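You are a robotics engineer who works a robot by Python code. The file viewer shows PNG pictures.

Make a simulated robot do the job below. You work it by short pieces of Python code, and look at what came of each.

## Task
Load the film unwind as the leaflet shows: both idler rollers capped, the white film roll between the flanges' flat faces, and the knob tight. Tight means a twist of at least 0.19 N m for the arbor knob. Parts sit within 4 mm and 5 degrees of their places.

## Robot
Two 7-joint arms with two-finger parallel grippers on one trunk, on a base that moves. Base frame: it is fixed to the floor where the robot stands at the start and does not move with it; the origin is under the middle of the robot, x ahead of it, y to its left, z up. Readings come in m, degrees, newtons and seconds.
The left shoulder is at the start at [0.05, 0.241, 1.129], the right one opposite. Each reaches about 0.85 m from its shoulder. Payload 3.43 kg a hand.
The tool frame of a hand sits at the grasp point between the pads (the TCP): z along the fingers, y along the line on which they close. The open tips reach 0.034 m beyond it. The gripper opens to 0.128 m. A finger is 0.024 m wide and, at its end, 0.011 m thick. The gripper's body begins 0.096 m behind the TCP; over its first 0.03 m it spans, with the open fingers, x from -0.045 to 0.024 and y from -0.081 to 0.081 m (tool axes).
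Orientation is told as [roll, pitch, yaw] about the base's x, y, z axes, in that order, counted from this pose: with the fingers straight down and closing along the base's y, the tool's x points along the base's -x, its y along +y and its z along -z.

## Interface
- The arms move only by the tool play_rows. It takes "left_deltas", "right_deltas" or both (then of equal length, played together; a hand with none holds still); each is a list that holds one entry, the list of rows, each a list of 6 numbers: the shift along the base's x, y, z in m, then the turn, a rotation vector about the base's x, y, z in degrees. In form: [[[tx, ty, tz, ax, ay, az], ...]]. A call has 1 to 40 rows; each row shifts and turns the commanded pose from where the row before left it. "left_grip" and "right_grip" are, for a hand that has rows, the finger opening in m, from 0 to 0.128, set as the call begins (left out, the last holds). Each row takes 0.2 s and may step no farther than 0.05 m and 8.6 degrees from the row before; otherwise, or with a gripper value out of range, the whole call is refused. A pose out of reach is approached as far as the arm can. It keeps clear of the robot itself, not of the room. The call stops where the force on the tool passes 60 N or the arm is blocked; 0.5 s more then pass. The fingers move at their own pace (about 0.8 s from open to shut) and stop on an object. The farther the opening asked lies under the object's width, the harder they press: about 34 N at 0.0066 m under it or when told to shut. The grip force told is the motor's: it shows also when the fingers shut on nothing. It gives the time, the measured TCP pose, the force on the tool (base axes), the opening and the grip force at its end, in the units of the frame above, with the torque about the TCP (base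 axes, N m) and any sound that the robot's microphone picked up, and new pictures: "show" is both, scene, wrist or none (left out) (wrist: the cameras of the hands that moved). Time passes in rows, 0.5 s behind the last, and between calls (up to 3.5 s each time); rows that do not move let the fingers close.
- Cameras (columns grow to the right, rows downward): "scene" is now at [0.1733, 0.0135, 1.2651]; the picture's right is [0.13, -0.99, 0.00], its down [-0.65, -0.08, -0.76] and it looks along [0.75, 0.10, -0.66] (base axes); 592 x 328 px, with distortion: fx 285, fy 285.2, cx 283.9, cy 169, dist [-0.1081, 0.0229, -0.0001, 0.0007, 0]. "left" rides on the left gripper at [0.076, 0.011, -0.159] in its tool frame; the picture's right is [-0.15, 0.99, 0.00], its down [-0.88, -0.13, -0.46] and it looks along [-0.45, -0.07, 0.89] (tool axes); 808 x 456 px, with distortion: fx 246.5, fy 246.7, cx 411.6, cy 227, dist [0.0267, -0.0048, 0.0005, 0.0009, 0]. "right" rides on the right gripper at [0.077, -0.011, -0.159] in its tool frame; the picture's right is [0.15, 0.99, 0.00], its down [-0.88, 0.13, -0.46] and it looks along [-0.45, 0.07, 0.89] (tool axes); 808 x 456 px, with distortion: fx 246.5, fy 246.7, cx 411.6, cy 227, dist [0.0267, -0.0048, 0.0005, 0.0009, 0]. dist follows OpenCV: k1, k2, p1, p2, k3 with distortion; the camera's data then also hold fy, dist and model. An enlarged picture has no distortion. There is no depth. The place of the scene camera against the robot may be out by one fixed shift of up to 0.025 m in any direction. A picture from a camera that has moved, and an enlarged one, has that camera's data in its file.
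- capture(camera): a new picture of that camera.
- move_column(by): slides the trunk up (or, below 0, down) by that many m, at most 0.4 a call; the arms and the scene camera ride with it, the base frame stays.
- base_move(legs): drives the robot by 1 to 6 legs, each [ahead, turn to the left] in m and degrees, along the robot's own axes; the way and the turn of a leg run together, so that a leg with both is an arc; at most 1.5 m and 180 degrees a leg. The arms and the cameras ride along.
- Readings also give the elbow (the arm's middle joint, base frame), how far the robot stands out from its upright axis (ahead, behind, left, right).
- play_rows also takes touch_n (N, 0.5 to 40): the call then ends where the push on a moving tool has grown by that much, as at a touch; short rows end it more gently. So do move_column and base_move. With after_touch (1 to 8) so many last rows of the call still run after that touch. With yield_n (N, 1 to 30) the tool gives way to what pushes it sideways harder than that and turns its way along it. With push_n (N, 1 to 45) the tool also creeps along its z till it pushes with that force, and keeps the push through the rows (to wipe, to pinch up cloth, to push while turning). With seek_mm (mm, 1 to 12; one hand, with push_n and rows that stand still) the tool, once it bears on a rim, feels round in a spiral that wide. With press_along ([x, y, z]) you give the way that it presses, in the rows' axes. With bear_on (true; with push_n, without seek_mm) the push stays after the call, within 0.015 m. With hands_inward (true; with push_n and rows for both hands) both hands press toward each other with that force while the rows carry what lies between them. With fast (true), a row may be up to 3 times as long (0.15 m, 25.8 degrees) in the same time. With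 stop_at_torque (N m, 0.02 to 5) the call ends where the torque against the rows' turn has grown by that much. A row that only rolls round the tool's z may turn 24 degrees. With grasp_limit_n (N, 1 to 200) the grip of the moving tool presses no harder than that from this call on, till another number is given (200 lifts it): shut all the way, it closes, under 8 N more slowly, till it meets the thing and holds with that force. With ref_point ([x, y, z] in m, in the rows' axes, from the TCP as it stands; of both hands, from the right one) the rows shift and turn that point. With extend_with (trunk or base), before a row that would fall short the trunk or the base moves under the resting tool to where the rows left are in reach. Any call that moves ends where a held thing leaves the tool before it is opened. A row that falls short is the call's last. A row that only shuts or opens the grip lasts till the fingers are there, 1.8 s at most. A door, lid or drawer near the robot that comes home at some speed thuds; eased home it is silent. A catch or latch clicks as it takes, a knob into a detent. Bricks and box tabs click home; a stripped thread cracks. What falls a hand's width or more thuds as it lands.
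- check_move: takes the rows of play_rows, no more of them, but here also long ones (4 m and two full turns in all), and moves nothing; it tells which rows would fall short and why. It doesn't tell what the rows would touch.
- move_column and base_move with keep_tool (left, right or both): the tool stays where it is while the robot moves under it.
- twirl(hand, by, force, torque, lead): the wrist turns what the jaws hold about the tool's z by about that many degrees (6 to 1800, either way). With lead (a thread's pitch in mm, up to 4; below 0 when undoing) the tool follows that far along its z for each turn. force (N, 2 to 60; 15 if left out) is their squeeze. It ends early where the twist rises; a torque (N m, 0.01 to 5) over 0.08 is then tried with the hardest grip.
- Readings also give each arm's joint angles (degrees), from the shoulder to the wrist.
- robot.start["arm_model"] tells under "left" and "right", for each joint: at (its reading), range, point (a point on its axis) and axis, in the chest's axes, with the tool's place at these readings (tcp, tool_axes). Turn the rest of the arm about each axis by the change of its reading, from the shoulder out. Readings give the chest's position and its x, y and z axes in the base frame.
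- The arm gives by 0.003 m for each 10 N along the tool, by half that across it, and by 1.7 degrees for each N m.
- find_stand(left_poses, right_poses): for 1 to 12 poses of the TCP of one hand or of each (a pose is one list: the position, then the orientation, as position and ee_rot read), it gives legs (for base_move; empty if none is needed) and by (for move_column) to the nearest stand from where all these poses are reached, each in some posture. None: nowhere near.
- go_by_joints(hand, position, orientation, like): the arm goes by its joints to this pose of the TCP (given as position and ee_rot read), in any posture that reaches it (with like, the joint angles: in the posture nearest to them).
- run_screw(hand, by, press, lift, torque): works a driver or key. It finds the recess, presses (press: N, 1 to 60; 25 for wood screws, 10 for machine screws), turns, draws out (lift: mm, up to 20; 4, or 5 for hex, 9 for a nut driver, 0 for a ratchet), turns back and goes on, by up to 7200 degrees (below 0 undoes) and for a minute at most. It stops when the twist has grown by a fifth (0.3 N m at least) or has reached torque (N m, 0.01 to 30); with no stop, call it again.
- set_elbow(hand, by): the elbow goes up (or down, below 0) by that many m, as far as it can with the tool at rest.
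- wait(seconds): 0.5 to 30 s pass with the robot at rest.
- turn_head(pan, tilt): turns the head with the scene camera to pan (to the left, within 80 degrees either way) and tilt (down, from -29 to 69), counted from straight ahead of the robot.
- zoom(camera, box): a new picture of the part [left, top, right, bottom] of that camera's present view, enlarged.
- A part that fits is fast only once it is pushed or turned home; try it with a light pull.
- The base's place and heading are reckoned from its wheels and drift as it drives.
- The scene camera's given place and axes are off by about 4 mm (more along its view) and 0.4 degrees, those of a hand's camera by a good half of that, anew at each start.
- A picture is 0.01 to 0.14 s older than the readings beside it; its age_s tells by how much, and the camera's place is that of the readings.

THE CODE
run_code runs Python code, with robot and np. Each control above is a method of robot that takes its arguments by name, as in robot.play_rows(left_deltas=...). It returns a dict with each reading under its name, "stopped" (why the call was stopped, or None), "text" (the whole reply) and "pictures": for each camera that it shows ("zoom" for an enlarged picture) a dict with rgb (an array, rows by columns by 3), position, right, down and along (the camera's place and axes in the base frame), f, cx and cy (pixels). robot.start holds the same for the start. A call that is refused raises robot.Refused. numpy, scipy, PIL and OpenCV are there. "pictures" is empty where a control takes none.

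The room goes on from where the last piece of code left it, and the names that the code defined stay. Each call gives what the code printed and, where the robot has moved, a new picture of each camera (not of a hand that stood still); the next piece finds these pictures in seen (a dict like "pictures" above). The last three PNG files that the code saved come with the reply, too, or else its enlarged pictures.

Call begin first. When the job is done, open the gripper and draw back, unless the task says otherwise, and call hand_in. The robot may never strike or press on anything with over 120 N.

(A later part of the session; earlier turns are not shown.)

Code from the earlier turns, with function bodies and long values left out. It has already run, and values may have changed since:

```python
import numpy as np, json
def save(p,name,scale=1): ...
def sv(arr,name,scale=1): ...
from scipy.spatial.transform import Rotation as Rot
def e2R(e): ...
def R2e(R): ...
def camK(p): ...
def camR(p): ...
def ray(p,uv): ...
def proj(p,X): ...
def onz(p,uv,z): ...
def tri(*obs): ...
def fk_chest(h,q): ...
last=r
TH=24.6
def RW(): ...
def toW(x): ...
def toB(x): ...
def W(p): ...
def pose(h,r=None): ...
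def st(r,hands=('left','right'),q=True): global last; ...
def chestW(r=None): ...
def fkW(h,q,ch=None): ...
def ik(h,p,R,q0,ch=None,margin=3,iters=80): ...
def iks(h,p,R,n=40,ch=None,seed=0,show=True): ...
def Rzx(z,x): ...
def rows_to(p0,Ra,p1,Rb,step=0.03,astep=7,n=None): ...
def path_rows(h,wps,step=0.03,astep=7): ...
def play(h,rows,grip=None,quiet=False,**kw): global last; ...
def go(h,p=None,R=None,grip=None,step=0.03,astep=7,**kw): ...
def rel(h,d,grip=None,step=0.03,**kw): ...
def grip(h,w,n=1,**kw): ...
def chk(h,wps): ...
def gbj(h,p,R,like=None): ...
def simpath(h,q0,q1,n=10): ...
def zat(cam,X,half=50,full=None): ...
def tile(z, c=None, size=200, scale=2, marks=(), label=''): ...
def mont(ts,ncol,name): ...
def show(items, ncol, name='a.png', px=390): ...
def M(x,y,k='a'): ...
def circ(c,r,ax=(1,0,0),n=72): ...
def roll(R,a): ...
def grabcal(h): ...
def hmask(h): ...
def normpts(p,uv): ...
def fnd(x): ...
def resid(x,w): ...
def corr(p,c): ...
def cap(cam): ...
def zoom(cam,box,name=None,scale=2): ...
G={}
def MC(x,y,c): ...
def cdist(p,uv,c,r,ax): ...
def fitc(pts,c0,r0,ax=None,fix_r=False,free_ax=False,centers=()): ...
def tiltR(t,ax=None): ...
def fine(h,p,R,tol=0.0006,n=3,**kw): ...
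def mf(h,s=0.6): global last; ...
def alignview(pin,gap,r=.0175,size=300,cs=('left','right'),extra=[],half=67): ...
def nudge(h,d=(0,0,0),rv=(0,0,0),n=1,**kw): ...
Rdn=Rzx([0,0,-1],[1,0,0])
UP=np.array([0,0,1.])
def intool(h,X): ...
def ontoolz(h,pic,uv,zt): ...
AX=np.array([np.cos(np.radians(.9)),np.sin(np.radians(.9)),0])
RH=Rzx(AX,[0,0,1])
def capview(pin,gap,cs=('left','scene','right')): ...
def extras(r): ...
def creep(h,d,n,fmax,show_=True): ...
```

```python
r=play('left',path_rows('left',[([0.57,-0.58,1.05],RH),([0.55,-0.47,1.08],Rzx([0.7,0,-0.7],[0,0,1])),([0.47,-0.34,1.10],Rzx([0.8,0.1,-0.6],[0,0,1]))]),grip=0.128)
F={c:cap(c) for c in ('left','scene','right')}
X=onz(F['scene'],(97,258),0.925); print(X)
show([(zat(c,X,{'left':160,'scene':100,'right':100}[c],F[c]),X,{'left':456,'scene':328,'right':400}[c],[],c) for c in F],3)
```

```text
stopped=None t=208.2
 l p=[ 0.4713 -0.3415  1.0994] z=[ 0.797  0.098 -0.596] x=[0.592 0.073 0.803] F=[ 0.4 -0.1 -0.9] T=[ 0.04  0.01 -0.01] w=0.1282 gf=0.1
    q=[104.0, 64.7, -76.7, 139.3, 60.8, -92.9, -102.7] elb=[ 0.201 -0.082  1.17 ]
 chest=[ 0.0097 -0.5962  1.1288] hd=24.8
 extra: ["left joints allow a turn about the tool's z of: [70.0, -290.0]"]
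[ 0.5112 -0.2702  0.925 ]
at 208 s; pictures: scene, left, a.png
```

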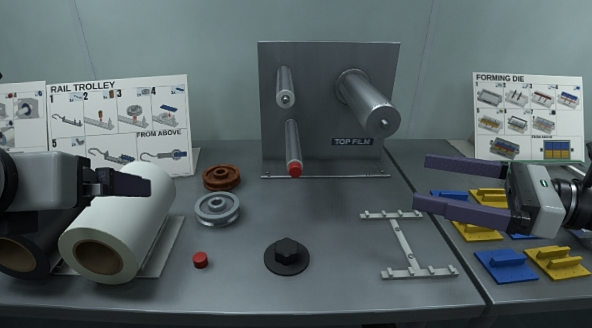

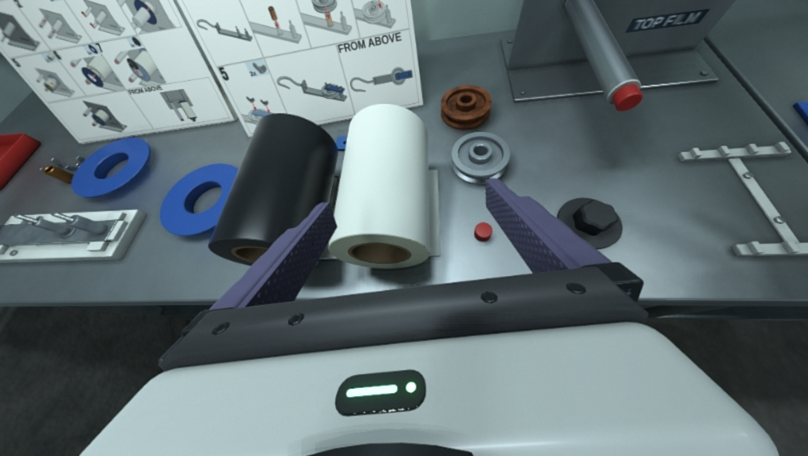

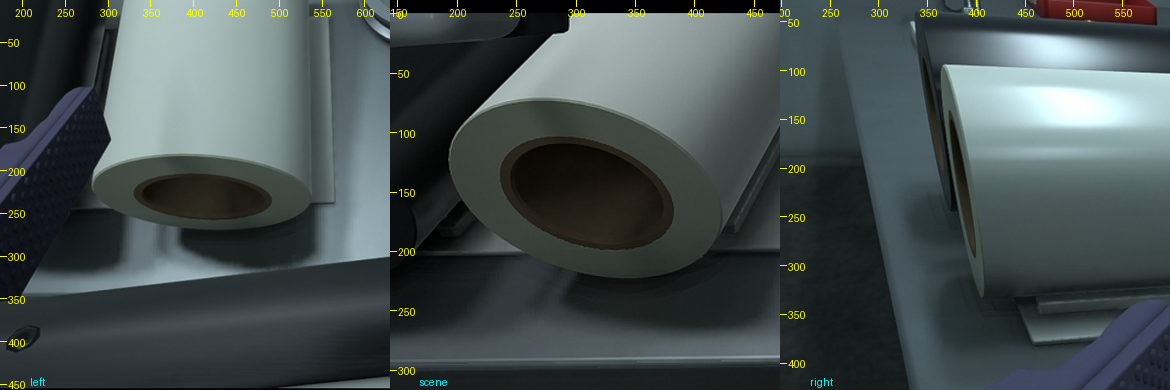

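```python
wr=fitc([M(92,186),M(311,197),M(200,229),M(190,154),M(449,155),M(545,98),M(722,215),M(628,278),M(944,67),M(984,296)],np.array([0.511,-0.27,0.93]),.065)
wc=fitc([M(134,191),M(271,200),M(200,174),M(203,220),M(500,175),M(565,137),M(674,210),M(612,250)],wr[0],.04)
wb=fitc([M(510,177),M(568,143),M(664,207),M(610,244),M(142,193),M(265,200)],wr[0],.037)
L=F['left']
wf=fitc([(L,(385,104)),(L,(352,120)),(L,(425,124)),(F['scene'],(176,188)),(F['scene'],(168,168))],wr[0]+AX*.2,wr[1],fix_r=True)
print(wf[0]-wr[0])
```

```text
c [ 0.5056 -0.2783  0.9328] r 0.0696 ax [0.9999 0.0157 0.    ] rms mm 0.45
c [ 0.5056 -0.2776  0.9314] r 0.0443 ax [0.9999 0.0157 0.    ] rms mm 0.23
c [ 0.5042 -0.2789  0.9333] r 0.0393 ax [0.9999 0.0157 0.    ] rms mm 0.22
c [ 0.7209 -0.2774  0.9352] r 0.0696 ax [0.9999 0.0157 0.    ] rms mm 4.07
[0.2153 0.001  0.0024]
at 208 s; pictures: none, as the robot has not moved
```

```python
c1=np.array([0.5637,-0.4333,0.8985])
r=play('left',path_rows('left',[([0.54,-0.44,1.07],Rzx([0.5,0,-0.85],[1,0,0])),(c1+[0,0,0.10],Rdn),(c1+[0,0,0.03],Rdn)]),grip=0.05)
def redtop(h,zt):
    # centre of the red cap's top disc in the tool frame, from the wrist camera
    p,R=pose(h); X=p+R[:,2]*zt
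    z=zat(h,X,67); show([(z,X,400,[circ(X,.0135,R[:,2])],h)],1,px=600); return z
z=redtop('left',pose('left')[0][2]-0.879)
```

```text
stopped=None t=211.4
 l p=[ 0.5614 -0.4328  0.9267] z=[-0.002  0.003 -1.   ] x=[ 1.     0.    -0.002] F=[ 0.1 -0.4 -0.3] T=[-0.03  0.05  0.02] w=0.0501 gf=0.1
    q=[91.1, 27.4, -85.0, 74.2, 89.4, -95.7, -133.1] elb=[ 0.339 -0.229  1.134]
 chest=[ 0.0091 -0.5962  1.125 ] hd=24.8
 extra: ["left joints allow a turn about the tool's z of: [30.0, -300.0]"]
at 211 s; pictures: scene, left, a.png
```

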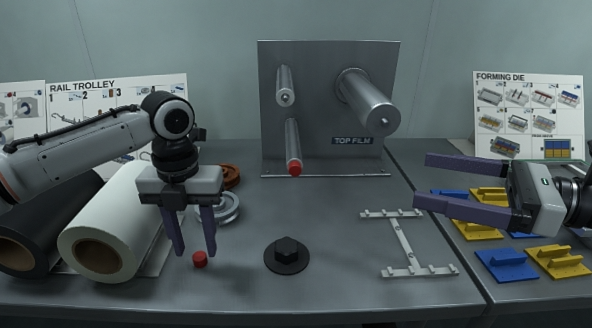

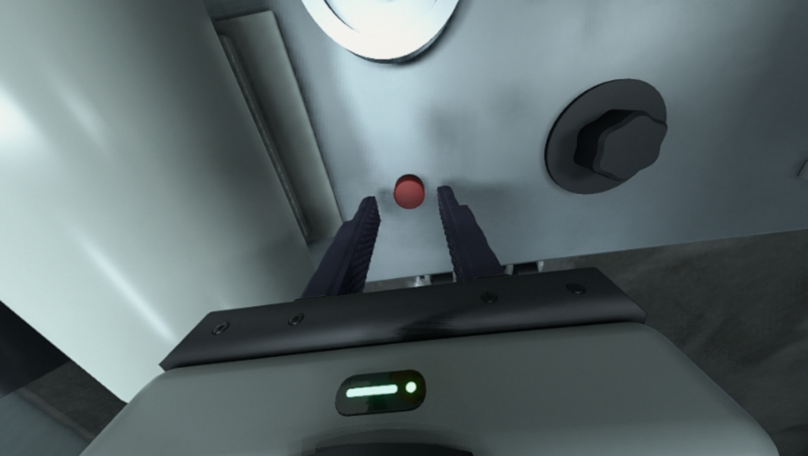

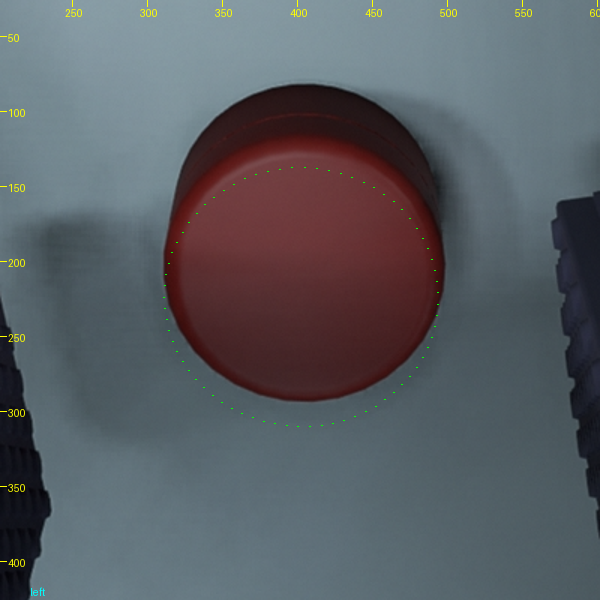

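```python
ct=ontoolz('left',*M(304,268),pose('left')[0][2]-0.879); d=pose('left')[1]@[ct[0],ct[1],0]; print(d)
rel('left',[d[0],d[1],-0.008],quiet=True)
r=rel('left',[0,0,0.8987-pose('left')[0][2]],step=0.005,touch_n=4)
if not r['stopped']:
    grip('left',0.0)
    rel('left',[0,0,0.10],step=0.02,quiet=True)
    pc=G['up']-AX*(0.0376+0.010)-[0,0,0.0005]
    r=play('left',path_rows('left',[([0.56,-0.50,1.08],Rzx([0.7,-0.1,-0.7],[0,0,1])),([0.61,-0.595,1.135],RH),(pc,RH)],step=0.02))
    capview(G['up'],0.010)
```

```text
[ 0.0033 -0.0008 -0.    ]
stopped=None t=213.3
 l p=[ 0.5658 -0.4346  0.8983] z=[-0.002  0.003 -1.   ] x=[ 1.     0.    -0.002] F=[0.7 0.2 1. ] T=[-0.02 -0.   -0.02] w=0.0501 gf=0.0
    q=[88.3, 26.6, -85.8, 72.8, 87.5, -93.1, -133.9] elb=[ 0.344 -0.233  1.117]
 chest=[ 0.0093 -0.5962  1.125 ] hd=24.8
 extra: ["left joints allow a turn about the tool's z of: [30.0, -300.0]"]
stopped=None t=214.3
 l p=[ 0.5658 -0.4345  0.8983] z=[-0.002  0.002 -1.   ] x=[ 1.     0.    -0.002] F=[-0.4  1.3  0.3] T=[ 0.01 -0.   -0.01] w=0.0264 gf=34.1
    q=[88.3, 26.6, -85.7, 72.8, 87.5, -93.1, -133.9] elb=[ 0.344 -0.233  1.117]
 chest=[ 0.0092 -0.5963  1.125 ] hd=24.8
 extra: ['left_mean force: [0.08, -0.23, 0.06]', 'right_mean force: [-0.01, 0.02, -0.16]', "left joints allow a turn about the tool's z of: [30.0, -300.0]"]
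stopped=None t=219.5
 l p=[ 0.6596 -0.6025  1.1367] z=[ 1.     0.019 -0.005] x=[0.005 0.005 1.   ] F=[ 0.2 -0.3 -0.1] T=[ 0.01 -0.02  0.01] w=0.0264 gf=34.3
    q=[98.6, 11.1, -98.0, 94.5, 7.5, -83.2, -82.8] elb=[ 0.36  -0.315  1.172]
 chest=[ 0.0093 -0.5965  1.1283] hd=24.8
 extra: ["left joints allow a turn about the tool's z of: [130.0, -230.0]"]
at 220 s; pictures: scene, left, a.png
```

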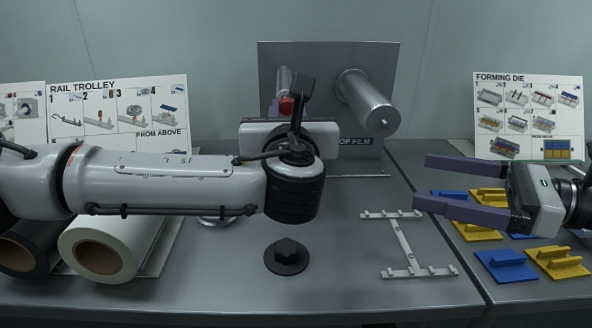

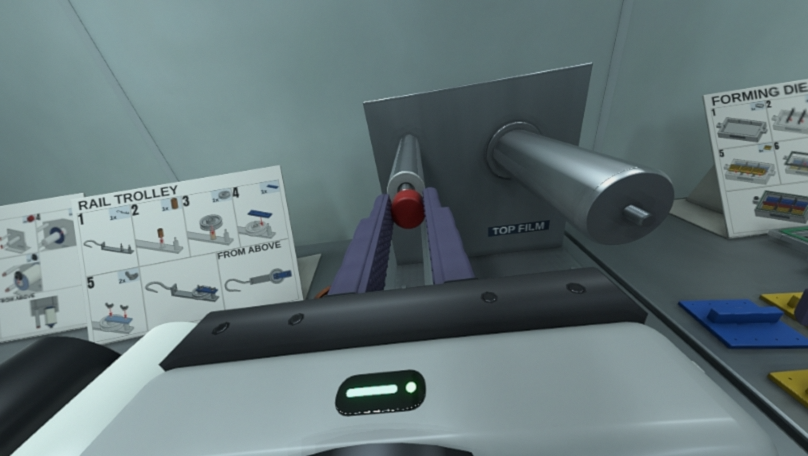

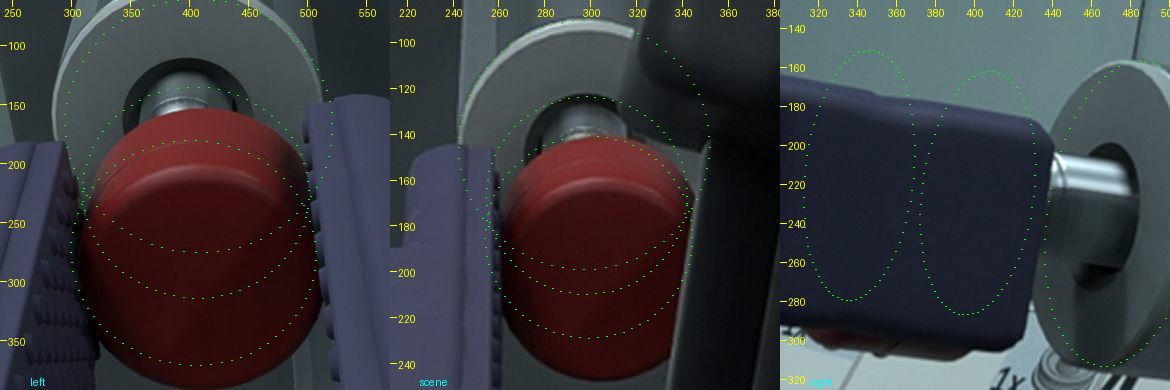

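```python
rel('left',AX*0.003+[0,0.0015,0.005])
capview(G['up'],0.006)
```

```text
stopped=None t=220.2
 l p=[ 0.6618 -0.6     1.1418] z=[1.    0.016 0.002] x=[-0.002  0.007  1.   ] F=[ 0.4  0.1 -0.5] T=[ 0.   -0.04  0.04] w=0.0264 gf=34.2
    q=[98.8, 11.3, -97.9, 94.2, 7.3, -82.7, -83.0] elb=[ 0.364 -0.313  1.171]
 chest=[ 0.0092 -0.5965  1.1283] hd=24.8
 extra: ["left joints allow a turn about the tool's z of: [130.0, -230.0]"]
at 220 s; pictures: scene, left, a.png
```

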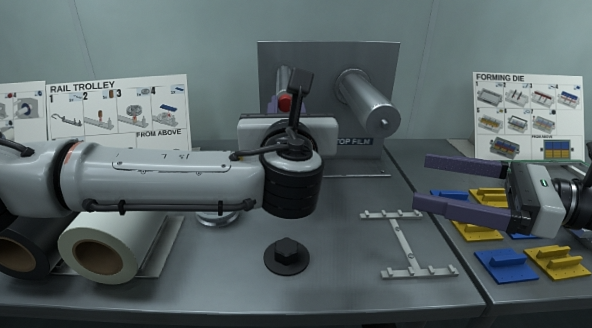

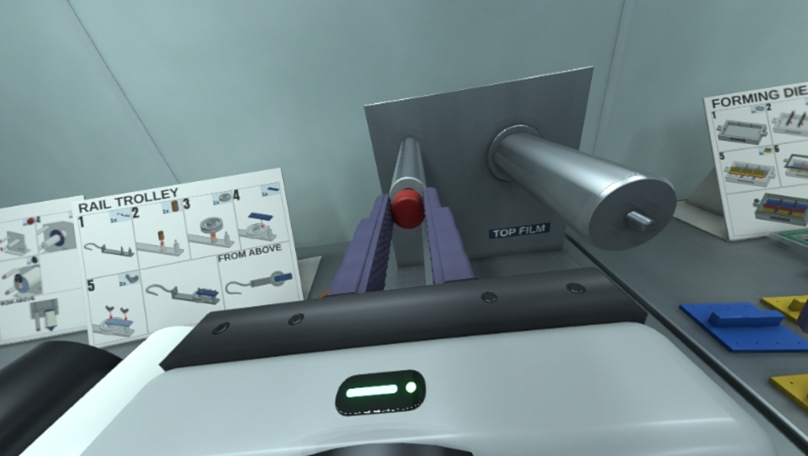

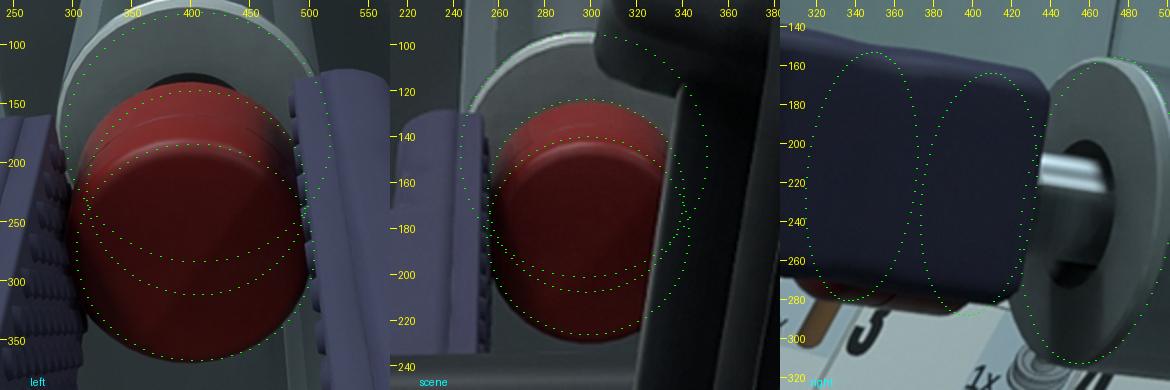

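```python
def creep(h,d,n,fmax,until=None):
    u=np.array(d)/np.linalg.norm(d)
    for i in range(n):
        r=play(h,[list(map(float,np.r_[toB(d),0,0,0]))]+[[0.]*6]*3,quiet=True)
        f=toW(r.get(h+'_mean force',r[h+'_wrist_force']))
        print(i,pose(h)[0],f.round(1),toW(r[h+'_ft_torque']).round(2),extras(r))
        if r['stopped'] or -f@u>fmax or (until and until in r['text']): break
    return r
r=creep('left',AX*0.0015,20,16,until='snap')
capview(G['up'],-0.011)
```

```text
0 [ 0.663  -0.6008  1.1409] [-0.2 -0.   0.1] [-0.01 -0.02 -0.02] []
1 [ 0.6638 -0.6007  1.1412] [-0.1 -0.   0.2] [-0.04  0.01  0.03] []
2 [ 0.6652 -0.6005  1.1408] [-0.1  0.2 -0.2] [ 0.01 -0.04  0.04] []
3 [ 0.6663 -0.6015  1.1416] [ 0.1 -0.4  0. ] [ 0.   -0.04 -0.01] []
4 [ 0.6695 -0.6006  1.1405] [ 0.  -0.6 -0.3] [-0.   -0.01 -0.03] []
5 [ 0.6705 -0.6022  1.1412] [ 0.2 -0.  -0.3] [ 0.    0.   -0.01] []
6 [ 0.6721 -0.6016  1.1415] [-1.9  0.6  0.9] [-0.01 -0.06  0.01] []
7 [ 0.6725 -0.6004  1.1408] [-3.1  1.5  1.1] [ 0.01 -0.05  0.1 ] []
8 [ 0.6742 -0.5995  1.1404] [-1.4  1.   2.2] [ 0.02 -0.08  0.05] []
9 [ 0.6762 -0.5997  1.1416] [-1.5  0.2  2.7] [ 0.   -0.09  0.01] []
10 [ 0.6789 -0.6004  1.1402] [-1.6  0.3  2.4] [ 0.01 -0.1   0.03] []
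11 [ 0.6782 -0.6005  1.1406] [-1.8  1.3  2.4] [-0.04 -0.09  0.06] []
12 [ 0.68   -0.5992  1.141 ] [-1.2  1.8  1.5] [-0.02 -0.05  0.06] []
13 [ 0.6801 -0.5991  1.141 ] [-4.3  2.   1.8] [-0.04 -0.06  0.07] []
14 [ 0.6802 -0.5992  1.1411] [-8.2  3.8  0.2] [-0.01 -0.04  0.08] []
15 [ 0.6802 -0.5992  1.1413] [-11.4   5.1   0. ] [-0.03  0.06 -0.01] ['heard: snap']
at 235 s; pictures: scene, left, a.png
```

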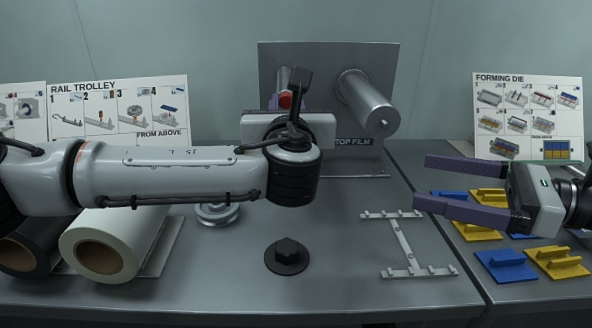

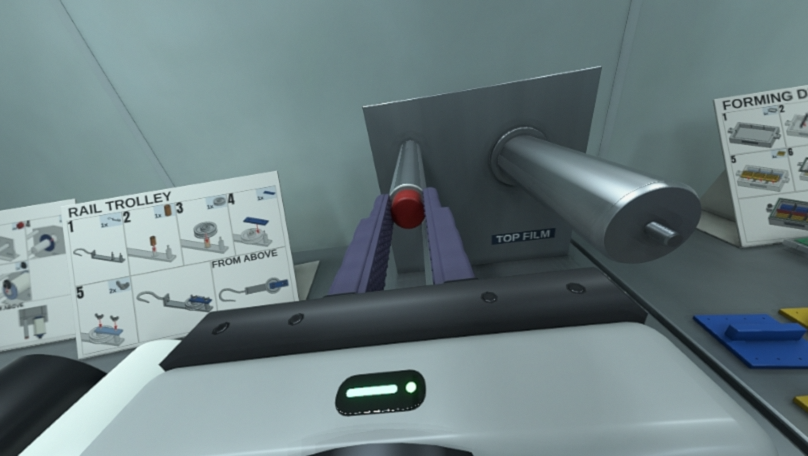

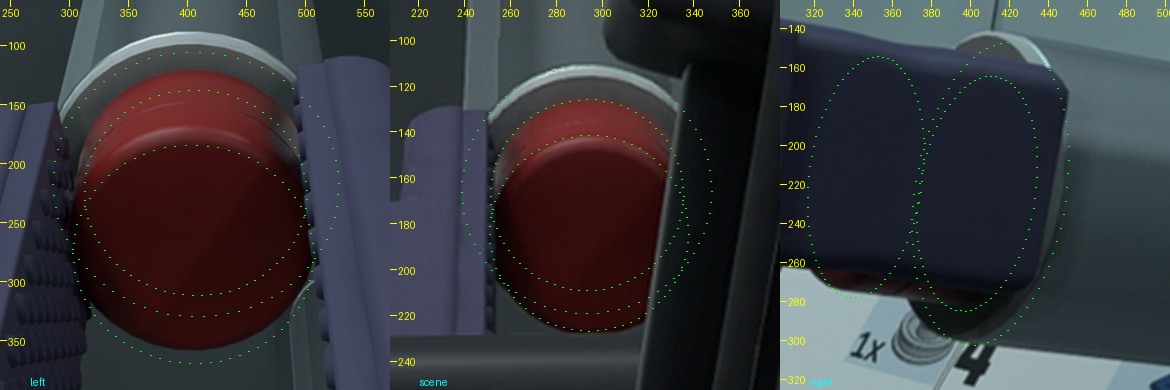

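```python
r=creep('left',-AX*0.0015,7,2.5)
grip('left',0.05,quiet=True)
r=rel('left',-AX*0.08,step=0.015,quiet=True)
r=go('left',[0.55,-0.50,1.16],Rzx([0.8,-0.5,-0.25],[0,0,1]),grip=0.128)
F={c:cap(c) for c in ('left','scene','right')}
ab=G['arb']+AX*0.268; ab[2]=1.099
its=[(zat(c,ab,80 if c!='scene' else 49,F[c]),ab,320 if c=='scene' else 420,[circ(ab,.0375),circ(ab,.05)],c) for c in F]
its+=[(zat(c,G['up'],67 if c!='scene' else 49,F[c]),G['up'],300,[],c) for c in F]
show(its,3)
```

```text
0 [ 0.6801 -0.5992  1.1412] [-8.8  4.7  1.1] [-0.01  0.04  0.01] []
1 [ 0.68   -0.5992  1.1412] [-4.2  3.2  1.9] [-0.    0.04 -0.02] []
2 [ 0.6805 -0.6009  1.1417] [-3.1  3.3  2.3] [-0.03  0.01 -0.04] []
3 [ 0.6804 -0.6009  1.1417] [-0.4  2.4  2.4] [-0.03 -0.02 -0.16] []
4 [ 0.6804 -0.6009  1.1417] [2.2 2.1 2.8] [-0.07 -0.02 -0.25] []
5 [ 0.6804 -0.6009  1.1418] [6.2 1.  2.4] [-0.03 -0.02 -0.23] []
stopped=None t=245.2
 l p=[ 0.5511 -0.4971  1.1602] z=[ 0.818 -0.514 -0.259] x=[ 0.218 -0.14   0.966] F=[ 1.   1.2 -0.5] T=[-0.02 -0.   -0.04] w=0.1281 gf=0.0
    q=[110.8, 57.0, -94.4, 125.7, 45.2, -40.9, -114.9] elb=[ 0.234 -0.102  1.196]
 chest=[ 0.0088 -0.5954  1.1303] hd=24.8
 extra: ["left joints allow a turn about the tool's z of: [110.0, -360.0]"]
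at 245 s; pictures: scene, left, a.png
```

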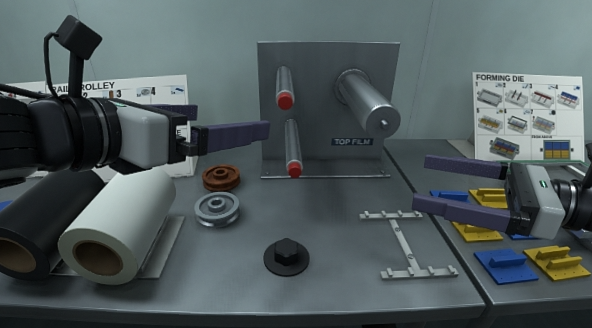

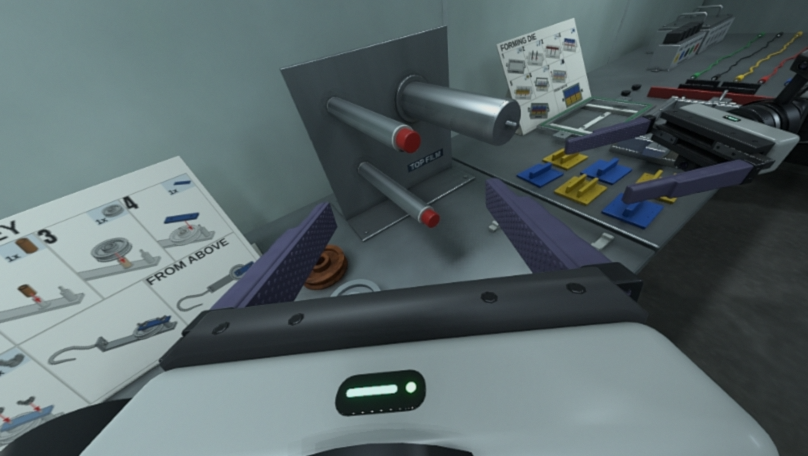

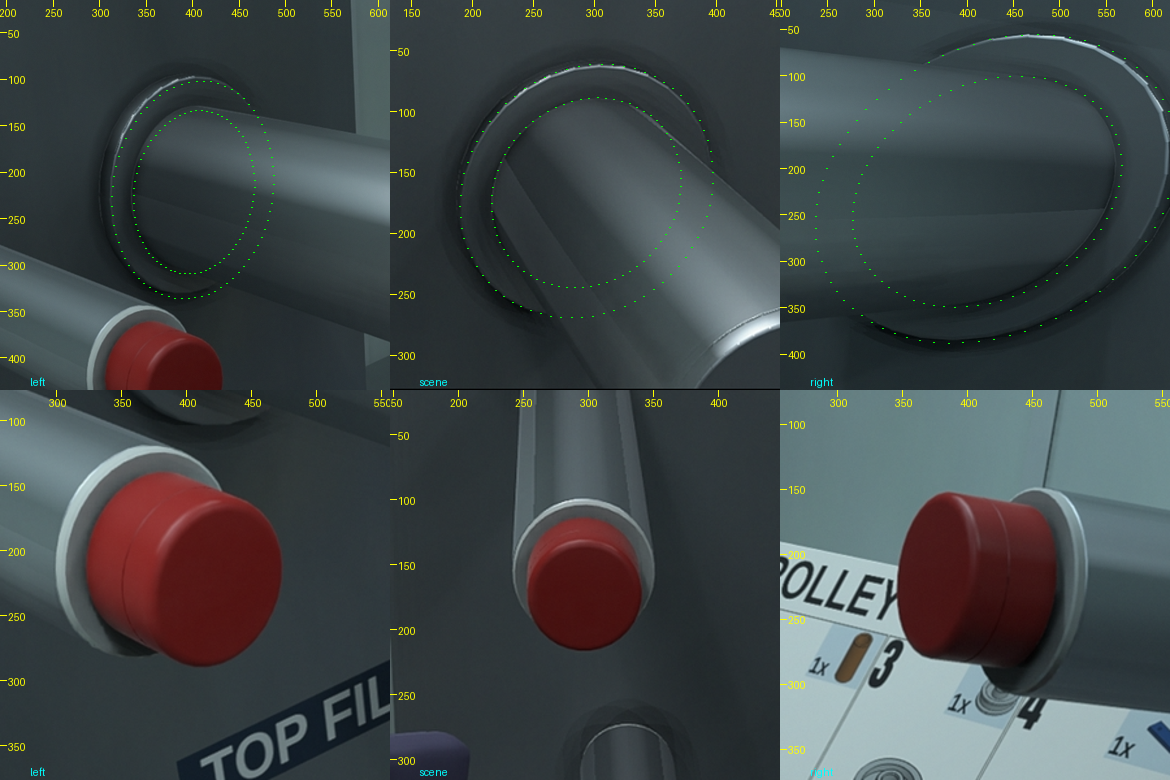

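```python
def Rrob():
    return Rot.from_euler('z',last['robot x, y, heading'][2]-TH,degrees=True).as_matrix()
def basepos(): 
    b=last['robot x, y, heading']; return toW([b[0],b[1],0])
def travel():
    b=basepos(); Q=Rrob()
    go('right',b+Q@[0.50,-0.24,1.17],Q@Rzx([1,0.3,-0.5],[0,0,1]),quiet=True)
    go('left',b+Q@[0.50,0.20,1.17],Q@Rzx([1,-0.3,-0.5],[0,0,1]),quiet=True)
def drive_to(u,v,hd=0.0):
    b=basepos(); h0=last['robot x, y, heading'][2]-TH
    d=np.array([u,v])-b[:2]; a=np.degrees(np.arctan2(d[1],d[0])); L=np.linalg.norm(d)
    if abs(a)>100: a=a-180*np.sign(a); L=-L
    legs=[[0,float(a-h0)],[float(L),0],[0,float(hd-a)]]
    print(legs); r=robot.base_move(legs=legs); st(r); print(basepos()); return r
G0={k:v.copy() for k,v in G.items()}
travel(); print(last['stands out'])
r=drive_to(0.09,-0.10)
```

```text
[0.56, 0.28, 0.581, 0.599]
[[0, 80.73101135181206], [0.49947983219754016, 0], [0, -80.93101135181206]]
stopped=None t=258.4
 l p=[0.6395 0.0207 1.1699] z=[ 0.819 -0.38  -0.43 ] x=[ 0.393 -0.176  0.903] F=[ 0.3 -0.5  0.5] T=[0.   0.   0.01] w=0.1281 gf=0.0
    q=[121.6, 68.0, -91.8, 131.7, 65.8, -61.5, -121.6] elb=[0.35  0.384 1.2  ]
 r p=[ 0.5813 -0.4136  1.1685] z=[ 0.893  0.135 -0.429] x=[0.424 0.063 0.903] F=[0.6 0.3 0.2] T=[-0.01 -0.   -0.03] w=0.1283 gf=0.1
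    q=[144.6, 72.8, -117.7, 130.5, -109.6, 51.9, 53.2] elb=[ 0.159 -0.651  1.212]
 chest=[ 0.1172 -0.1084  1.1296] hd=16.8
[ 0.1146 -0.1056  0.    ]
at 258 s; pictures: scene, right, left
```

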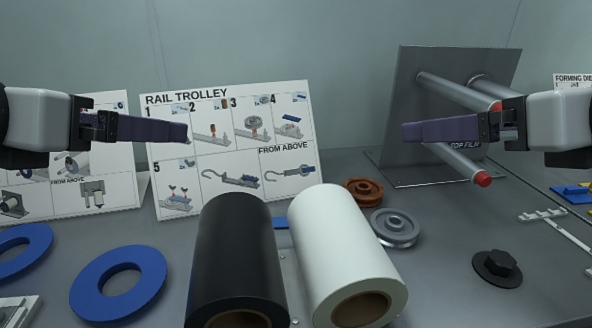

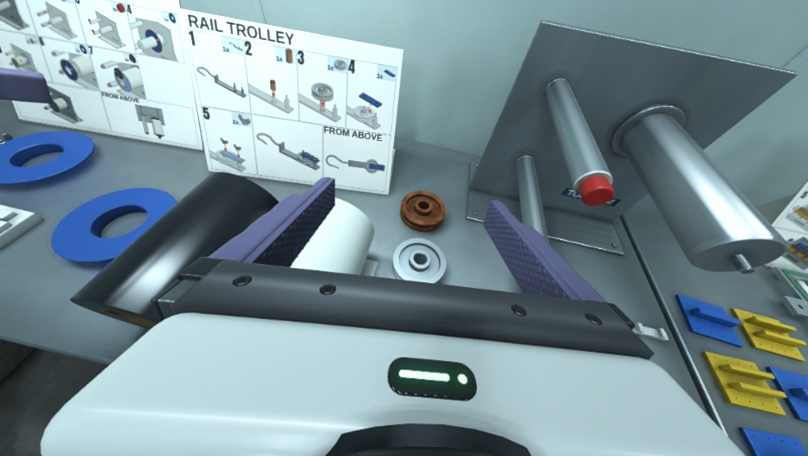

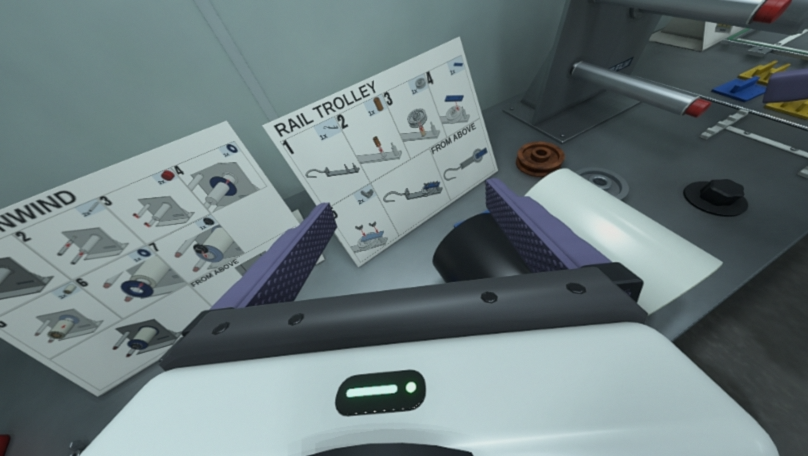

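```python
r=st(robot.base_move(legs=[[0,7.8]]))
r=go('left',[0.56,0.14,1.06],Rzx([0.6,0,-0.8],[1,0,0]))
F={c:cap(c) for c in ('left','scene','right')}
X=np.array([0.648,0.099,0.88])
show([(zat(c,X,{'left':160,'scene':100,'right':120}[c],F[c]),X,{'left':456,'scene':400,'right':456}[c],[],c) for c in F],3)
```

```text
stopped=None t=259.6
 l p=[0.6179 0.0904 1.1717] z=[ 0.863 -0.265 -0.43 ] x=[ 0.413 -0.122  0.903] F=[-0.5  0.4 -0.4] T=[-0.03 -0.01 -0.03] w=0.1281 gf=0.1
    q=[121.5, 68.0, -91.7, 131.7, 65.8, -61.4, -121.6] elb=[0.282 0.412 1.197]
 r p=[ 0.6171 -0.3467  1.1682] z=[ 0.866  0.254 -0.431] x=[0.414 0.119 0.903] F=[ 0.4 -0.1 -0.5] T=[ 0.   -0.01  0.03] w=0.1283 gf=0.1
    q=[144.5, 72.7, -117.7, 130.5, -109.6, 52.0, 53.3] elb=[ 0.238 -0.641  1.214]
 chest=[ 0.1171 -0.1088  1.1296] hd=24.5
stopped=None t=261.1
 l p=[0.5578 0.1405 1.0601] z=[ 0.603  0.007 -0.798] x=[0.798 0.003 0.603] F=[-0.8 -0.6  0.1] T=[-0.01  0.    0.04] w=0.1281 gf=0.1
    q=[122.3, 66.2, -97.3, 133.5, 80.3, -83.3, -111.8] elb=[0.294 0.409 1.203]
 chest=[ 0.1164 -0.1089  1.1288] hd=24.6
 extra: ["left joints allow a turn about the tool's z of: [60.0, -280.0]"]
at 261 s; pictures: scene, right, left, a.png
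```

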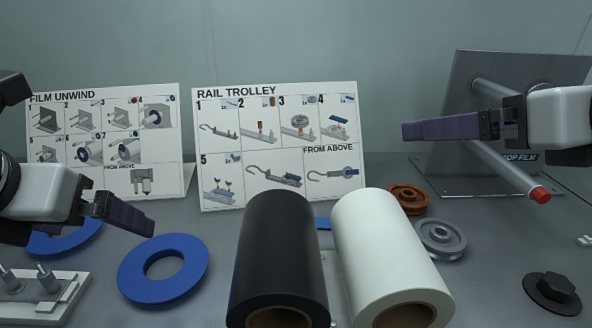

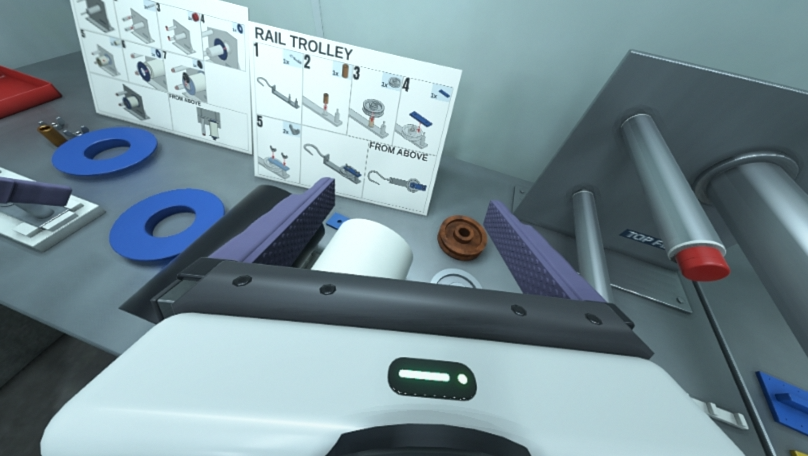

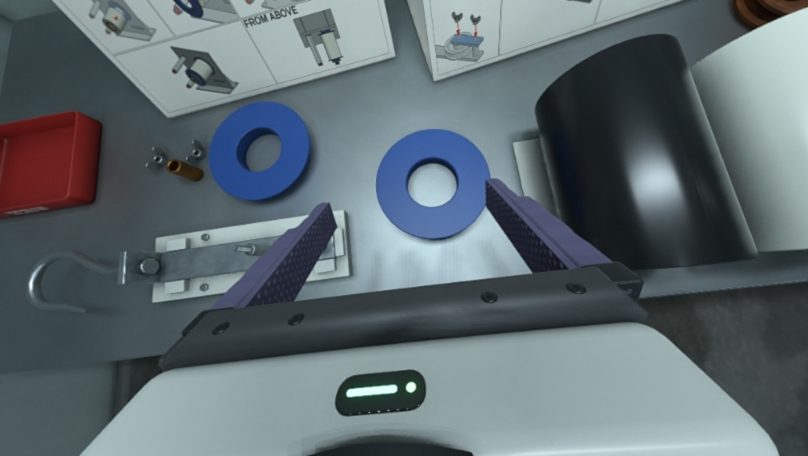

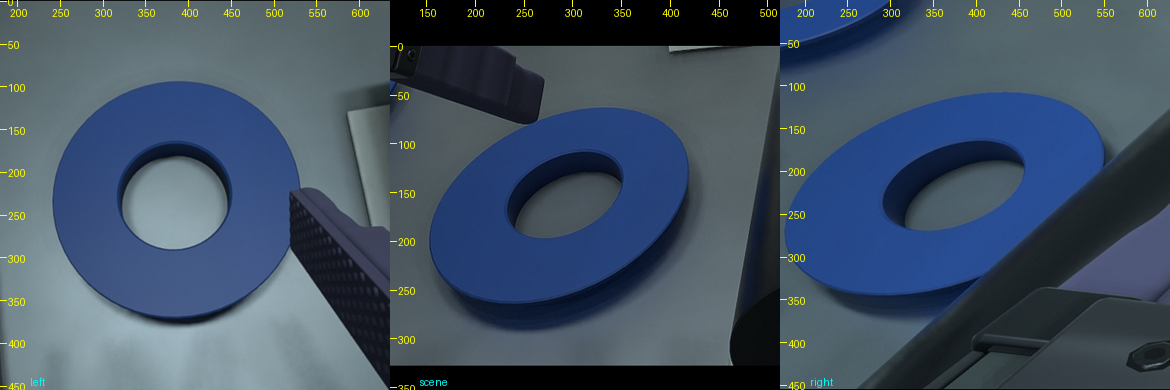

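```python
fo=fitc([M(53,202),M(177,81),M(300,180),M(175,318),M(605,107),M(689,165),M(430,242),M(520,301),M(1005,92),M(1104,155),M(784,235),M(875,294)],X,.085,ax=UP)
fi=fitc([M(117,195),M(232,193),M(176,142),M(174,250),M(507,208),M(587,151),M(623,178),M(545,238),M(883,203),M(987,140),M(1025,166),M(930,230)],fo[0],.039,ax=UP)
fb=fitc([M(178,156),M(130,180),M(222,180),M(590,172),M(530,200),M(990,161),M(920,192)],fo[0]-[0,0,.02],fi[1],ax=UP,fix_r=True)
```

```text
c [0.649  0.1128 0.8844] r 0.0843 ax [0. 0. 1.] rms mm 0.67
c [0.6493 0.1128 0.8832] r 0.0383 ax [0. 0. 1.] rms mm 0.86
c [0.6485 0.1129 0.8621] r 0.0383 ax [0. 0. 1.] rms mm 0.99
at 261 s; pictures: none, as the robot has not moved
```

```python
fc=np.array([0.649,0.1128,0.884])
gp=fc+[0,0.0617,0.018]
r=play('left',path_rows('left',[(gp+[0,0,0.08],Rdn),(gp+[0,0,0.028],Rdn)]),grip=0.066)
z=zat('left',fc+[0,0.04,0],200)
show([(z,None,456,[circ(fc,.085,UP),circ(fc,.0383,UP)],'l')],1,px=700)
```

```text
stopped=None t=263.1
 l p=[0.651  0.1733 0.929 ] z=[-0.005  0.    -1.   ] x=[ 1.    -0.005 -0.005] F=[ 0.6 -0.2  0.9] T=[ 0.02 -0.01  0.01] w=0.0663 gf=0.0
    q=[102.6, 44.0, -103.3, 81.1, 99.9, -87.2, -144.4] elb=[0.398 0.332 1.174]
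 chest=[ 0.1156 -0.109   1.1288] hd=24.6
 extra: ["left joints allow a turn about the tool's z of: [20.0, -320.0]"]
at 263 s; pictures: scene, left, a.png
```

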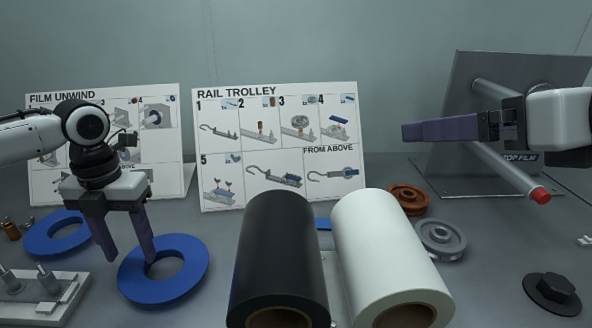

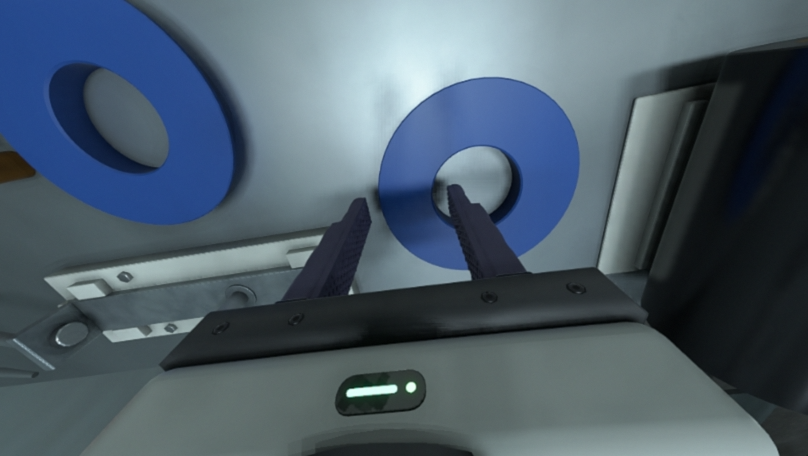

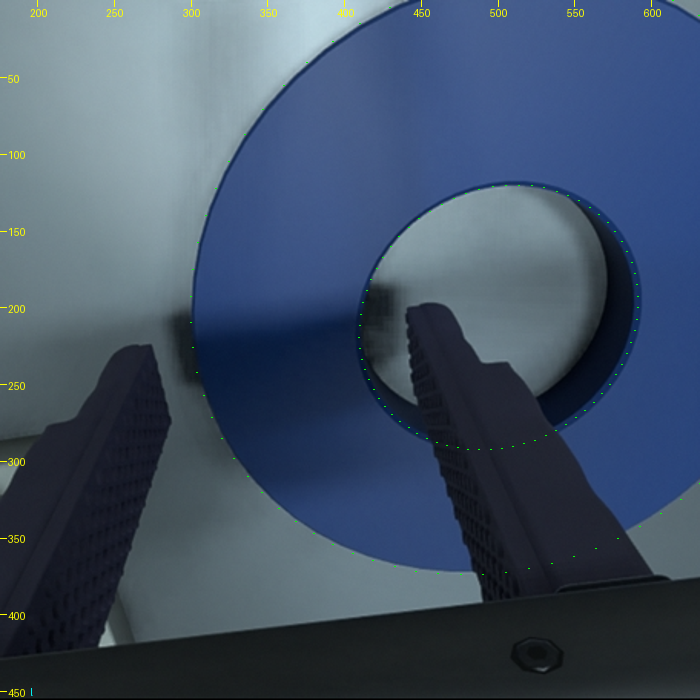

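```python
r=rel('left',[-0.0015,0.0002,-0.027],step=0.006,touch_n=4)
if not r['stopped']:
    grip('left',0.0)
    rel('left',[0,0,0.06],step=0.01); print(mf('left'))
```

```text
stopped=None t=264.6
 l p=[0.649  0.1735 0.902 ] z=[-0.003 -0.002 -1.   ] x=[ 1.    -0.005 -0.003] F=[ 0.8 -1.  -0.5] T=[ 0.02 -0.01  0.01] w=0.0663 gf=0.1
    q=[100.0, 44.7, -103.7, 82.3, 98.2, -84.5, -143.7] elb=[0.399 0.335 1.166]
 chest=[ 0.1157 -0.1089  1.1288] hd=24.6
 extra: ["left joints allow a turn about the tool's z of: [20.0, -320.0]"]
stopped=None t=265.8
 l p=[0.649  0.1736 0.9018] z=[-0.003 -0.002 -1.   ] x=[ 1.    -0.005 -0.003] F=[ 0.6  0.5 -0.1] T=[0.02 0.   0.01] w=0.0481 gf=34.2
    q=[99.9, 44.8, -103.7, 82.3, 98.2, -84.5, -143.7] elb=[0.399 0.335 1.166]
 chest=[ 0.1157 -0.1089  1.1288] hd=24.6
 extra: ['left_mean force: [-0.2, 0.18, 0.07]', 'right_mean force: [0.06, 0.01, -0.29]', "left joints allow a turn about the tool's z of: [20.0, -320.0]"]
stopped=None t=267.5
 l p=[0.6489 0.1719 0.9617] z=[-0.005 -0.005 -1.   ] x=[ 1.    -0.003 -0.005] F=[ 0.5 -0.  -1.4] T=[0.12 0.01 0.04] w=0.0481 gf=33.6
    q=[105.7, 44.2, -101.9, 80.8, 101.6, -90.9, -144.5] elb=[0.395 0.335 1.191]
 chest=[ 0.1158 -0.1088  1.1288] hd=24.6
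 extra: ["left joints allow a turn about the tool's z of: [20.0, -320.0]"]
[-0.0776 -0.2174 -2.01  ]
at 268 s; pictures: scene, left
```

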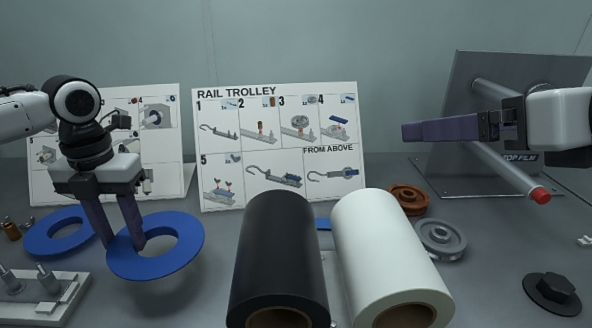

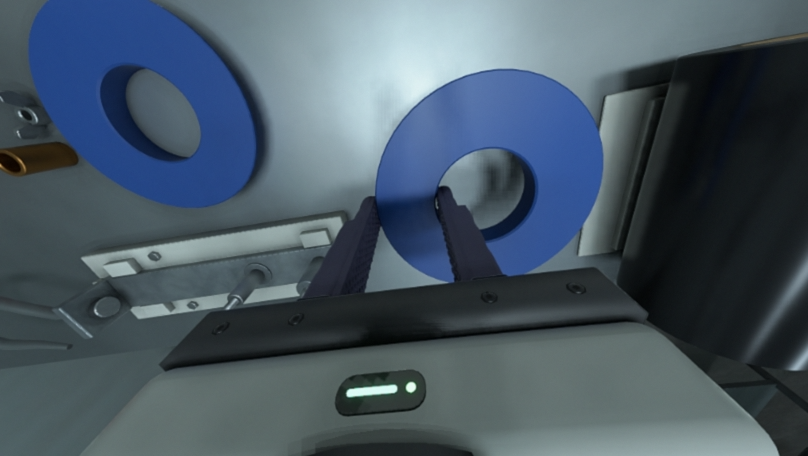

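```python
C=np.array([0.70,-0.09,1.16])
zL=np.array([0.643,-0.766,0]); RLh=Rzx(zL,UP); yL=RLh[:,1]
pLh=C-0.0607*yL-0.018*zL
RRh=Rzx(-yL,UP); pRh=C+0.0025*zL+yL*(0.085+0.002)
pRpre=pRh+yL*0.06
print(pLh,pRh,pRpre)
o=iks('right',pRpre,RRh,n=60)
qq=ik('right',pRpre,RRh,[100,70,-100,130,10,-10,-100]); print(qq)
simpath('right',last['right_joint angles'],qq,6)
```

```text
[ 0.7349 -0.0372  1.16  ] [ 0.635  -0.1479  1.16  ] [ 0.589  -0.1864  1.16  ]
   [  56.   56.  -44.  140.   29.  -43. -127.] margin 4.0 elbow [ 0.33 -0.6   1.04]
   [  36.   32.  -18.  140.   39.  -60. -158.] margin 4.0 elbow [ 0.34 -0.51  0.92]
   [  75.   63.  -66.  140.   20.  -38. -110.] margin 4.0 elbow [ 0.32 -0.62  1.1 ]
   [100.  65. -93. 140.   9. -35. -91.] margin 4.0 elbow [ 0.31 -0.62  1.15]
   [  30.   10.   -7.  140. -141.   75.    3.] margin 4.0 elbow [ 0.34 -0.4   0.87]
   [-34. 129.  36. 140. -22. -39. -43.] margin 4.0 elbow [ 0.29 -0.58  1.29]
   [ 141.   55. -138.  140.  -17.  -37.  -52.] margin 4.0 elbow [ 0.3  -0.6   1.27]
   [ 144.   53. -142.  140.  161.   38.  133.] margin 3.0 elbow [ 0.29 -0.59  1.28]
   [  30.  -20.    5.  140. -148.   93.  -22.] margin 3.0 elbow [ 0.33 -0.25  0.88]
   [ 30. -20.   5. 140.  32. -93. 158.] margin 3.0 elbow [ 0.33 -0.25  0.89]
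[ 96.6667  64.9841 -89.2548 140.2231  10.0696 -35.2968 -93.7443]
  t0.0 tcp [ 0.62 -0.35  1.17] wrist [ 0.41 -0.41  1.27] elbow [ 0.24 -0.64  1.21]
  t0.2 tcp [ 0.57 -0.25  1.14] wrist [ 0.42 -0.39  1.25] elbow [ 0.25 -0.64  1.21]
  t0.3 tcp [ 0.53 -0.18  1.16] wrist [ 0.42 -0.38  1.23] elbow [ 0.26 -0.64  1.2 ]
  t0.5 tcp [ 0.51 -0.15  1.19] wrist [ 0.42 -0.37  1.21] elbow [ 0.28 -0.63  1.19]
  t0.7 tcp [ 0.52 -0.15  1.22] wrist [ 0.42 -0.36  1.19] elbow [ 0.29 -0.63  1.18]
  t0.8 tcp [ 0.56 -0.16  1.21] wrist [ 0.41 -0.35  1.18] elbow [ 0.3  -0.63  1.16]
  t1.0 tcp [ 0.59 -0.19  1.16] wrist [ 0.41 -0.34  1.16] elbow [ 0.31 -0.62  1.15]
at 268 s; pictures: none, as the robot has not moved
```

```python
C=np.array([0.71,-0.06,1.16])
pLh=C-0.0607*yL-0.018*zL; pRh=C+0.0025*zL+yL*(0.085+0.002); pRpre=pRh+yL*0.07
qq=ik('right',pRpre,RRh,[100,65,-93,138,10,-35,-93]); print(qq)
gbj('right',pRpre,RRh,qq)
grip('right',0.04,quiet=True)
wp=[([0.64,0.15,1.13],Rdn),([0.70,0.08,1.16],Rzx([0.8,-0.3,-0.4],UP)),(pLh+[0.02,0.05,0],RLh),(pLh,RLh)]
chk('left',wp)
```

```text
[ 98.903   59.1711 -91.73   139.2863   7.9228 -39.9231 -90.622 ]
code65:5: UserWarning: Gimbal lock detected. Setting third angle to zero since it is not possible to uniquely determine all angles.
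  gbj('right',pRpre,RRh,qq)
stopped=None t=271.4
 r p=[ 0.5907 -0.1624  1.1603] z=[0.767 0.641 0.001] x=[-0.003  0.002  1.   ] F=[-0.3 -0.2  0.4] T=[0.02 0.04 0.01] w=0.1283 gf=0.0
    q=[99.0, 58.8, -91.9, 139.4, 7.7, -40.5, -90.6] elb=[ 0.339 -0.608  1.156]
 chest=[ 0.1157 -0.1096  1.1292] hd=24.6
every row is in reach
at 273 s; pictures: scene, right
```

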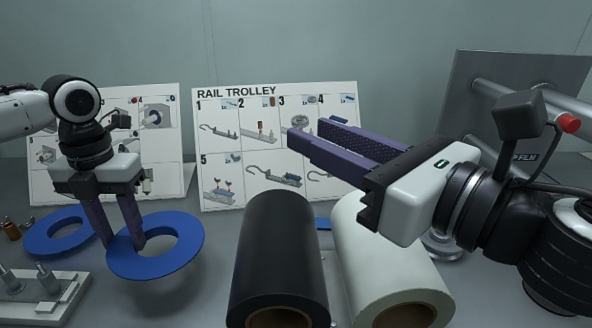

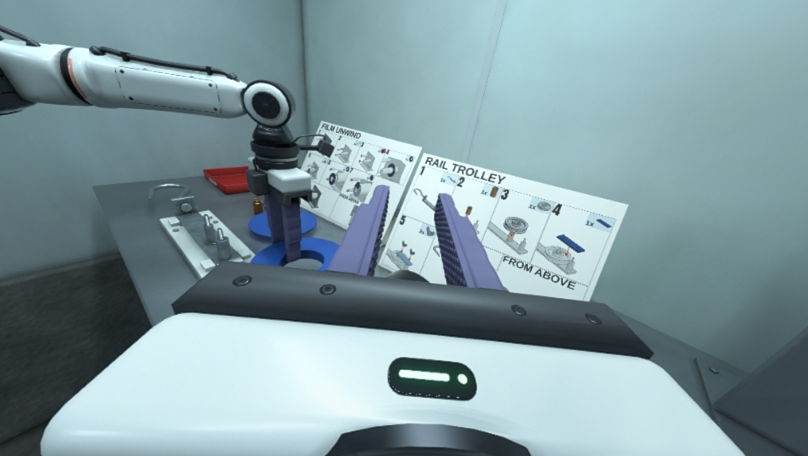

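```python
r=play('left',path_rows('left',wp,step=0.02,astep=5))
def flangeL():
    p,R=pose('left'); return p+R@[0,0.0607,0.018],R[:,2]
F={c:cap(c) for c in ('left','scene','right')}
c0,a0=flangeL()
mk=[circ(c0,.085,a0),circ(c0,.0383,a0),circ(c0+a0*.023,.05,a0)]
show([(zat(c,c0,{'left':220,'scene':130,'right':200}[c],F[c]),c0,{'left':456,'scene':328,'right':456}[c],mk,c) for c in F],3)
```

```text
stopped=None t=280.6
 l p=[ 0.7447 -0.0065  1.1596] z=[ 0.64  -0.768 -0.001] x=[-0.    -0.002  1.   ] F=[-0.2 -0.5 -1.8] T=[ 0.1  -0.05 -0.01] w=0.0481 gf=33.7
    q=[114.2, 50.9, -117.1, 97.9, 64.8, 12.2, -141.7] elb=[0.361 0.362 1.205]
 chest=[ 0.1165 -0.11    1.1273] hd=24.6
 extra: ["left joints allow a turn about the tool's z of: [150.0, -320.0]"]
at 281 s; pictures: scene, left, a.png
```

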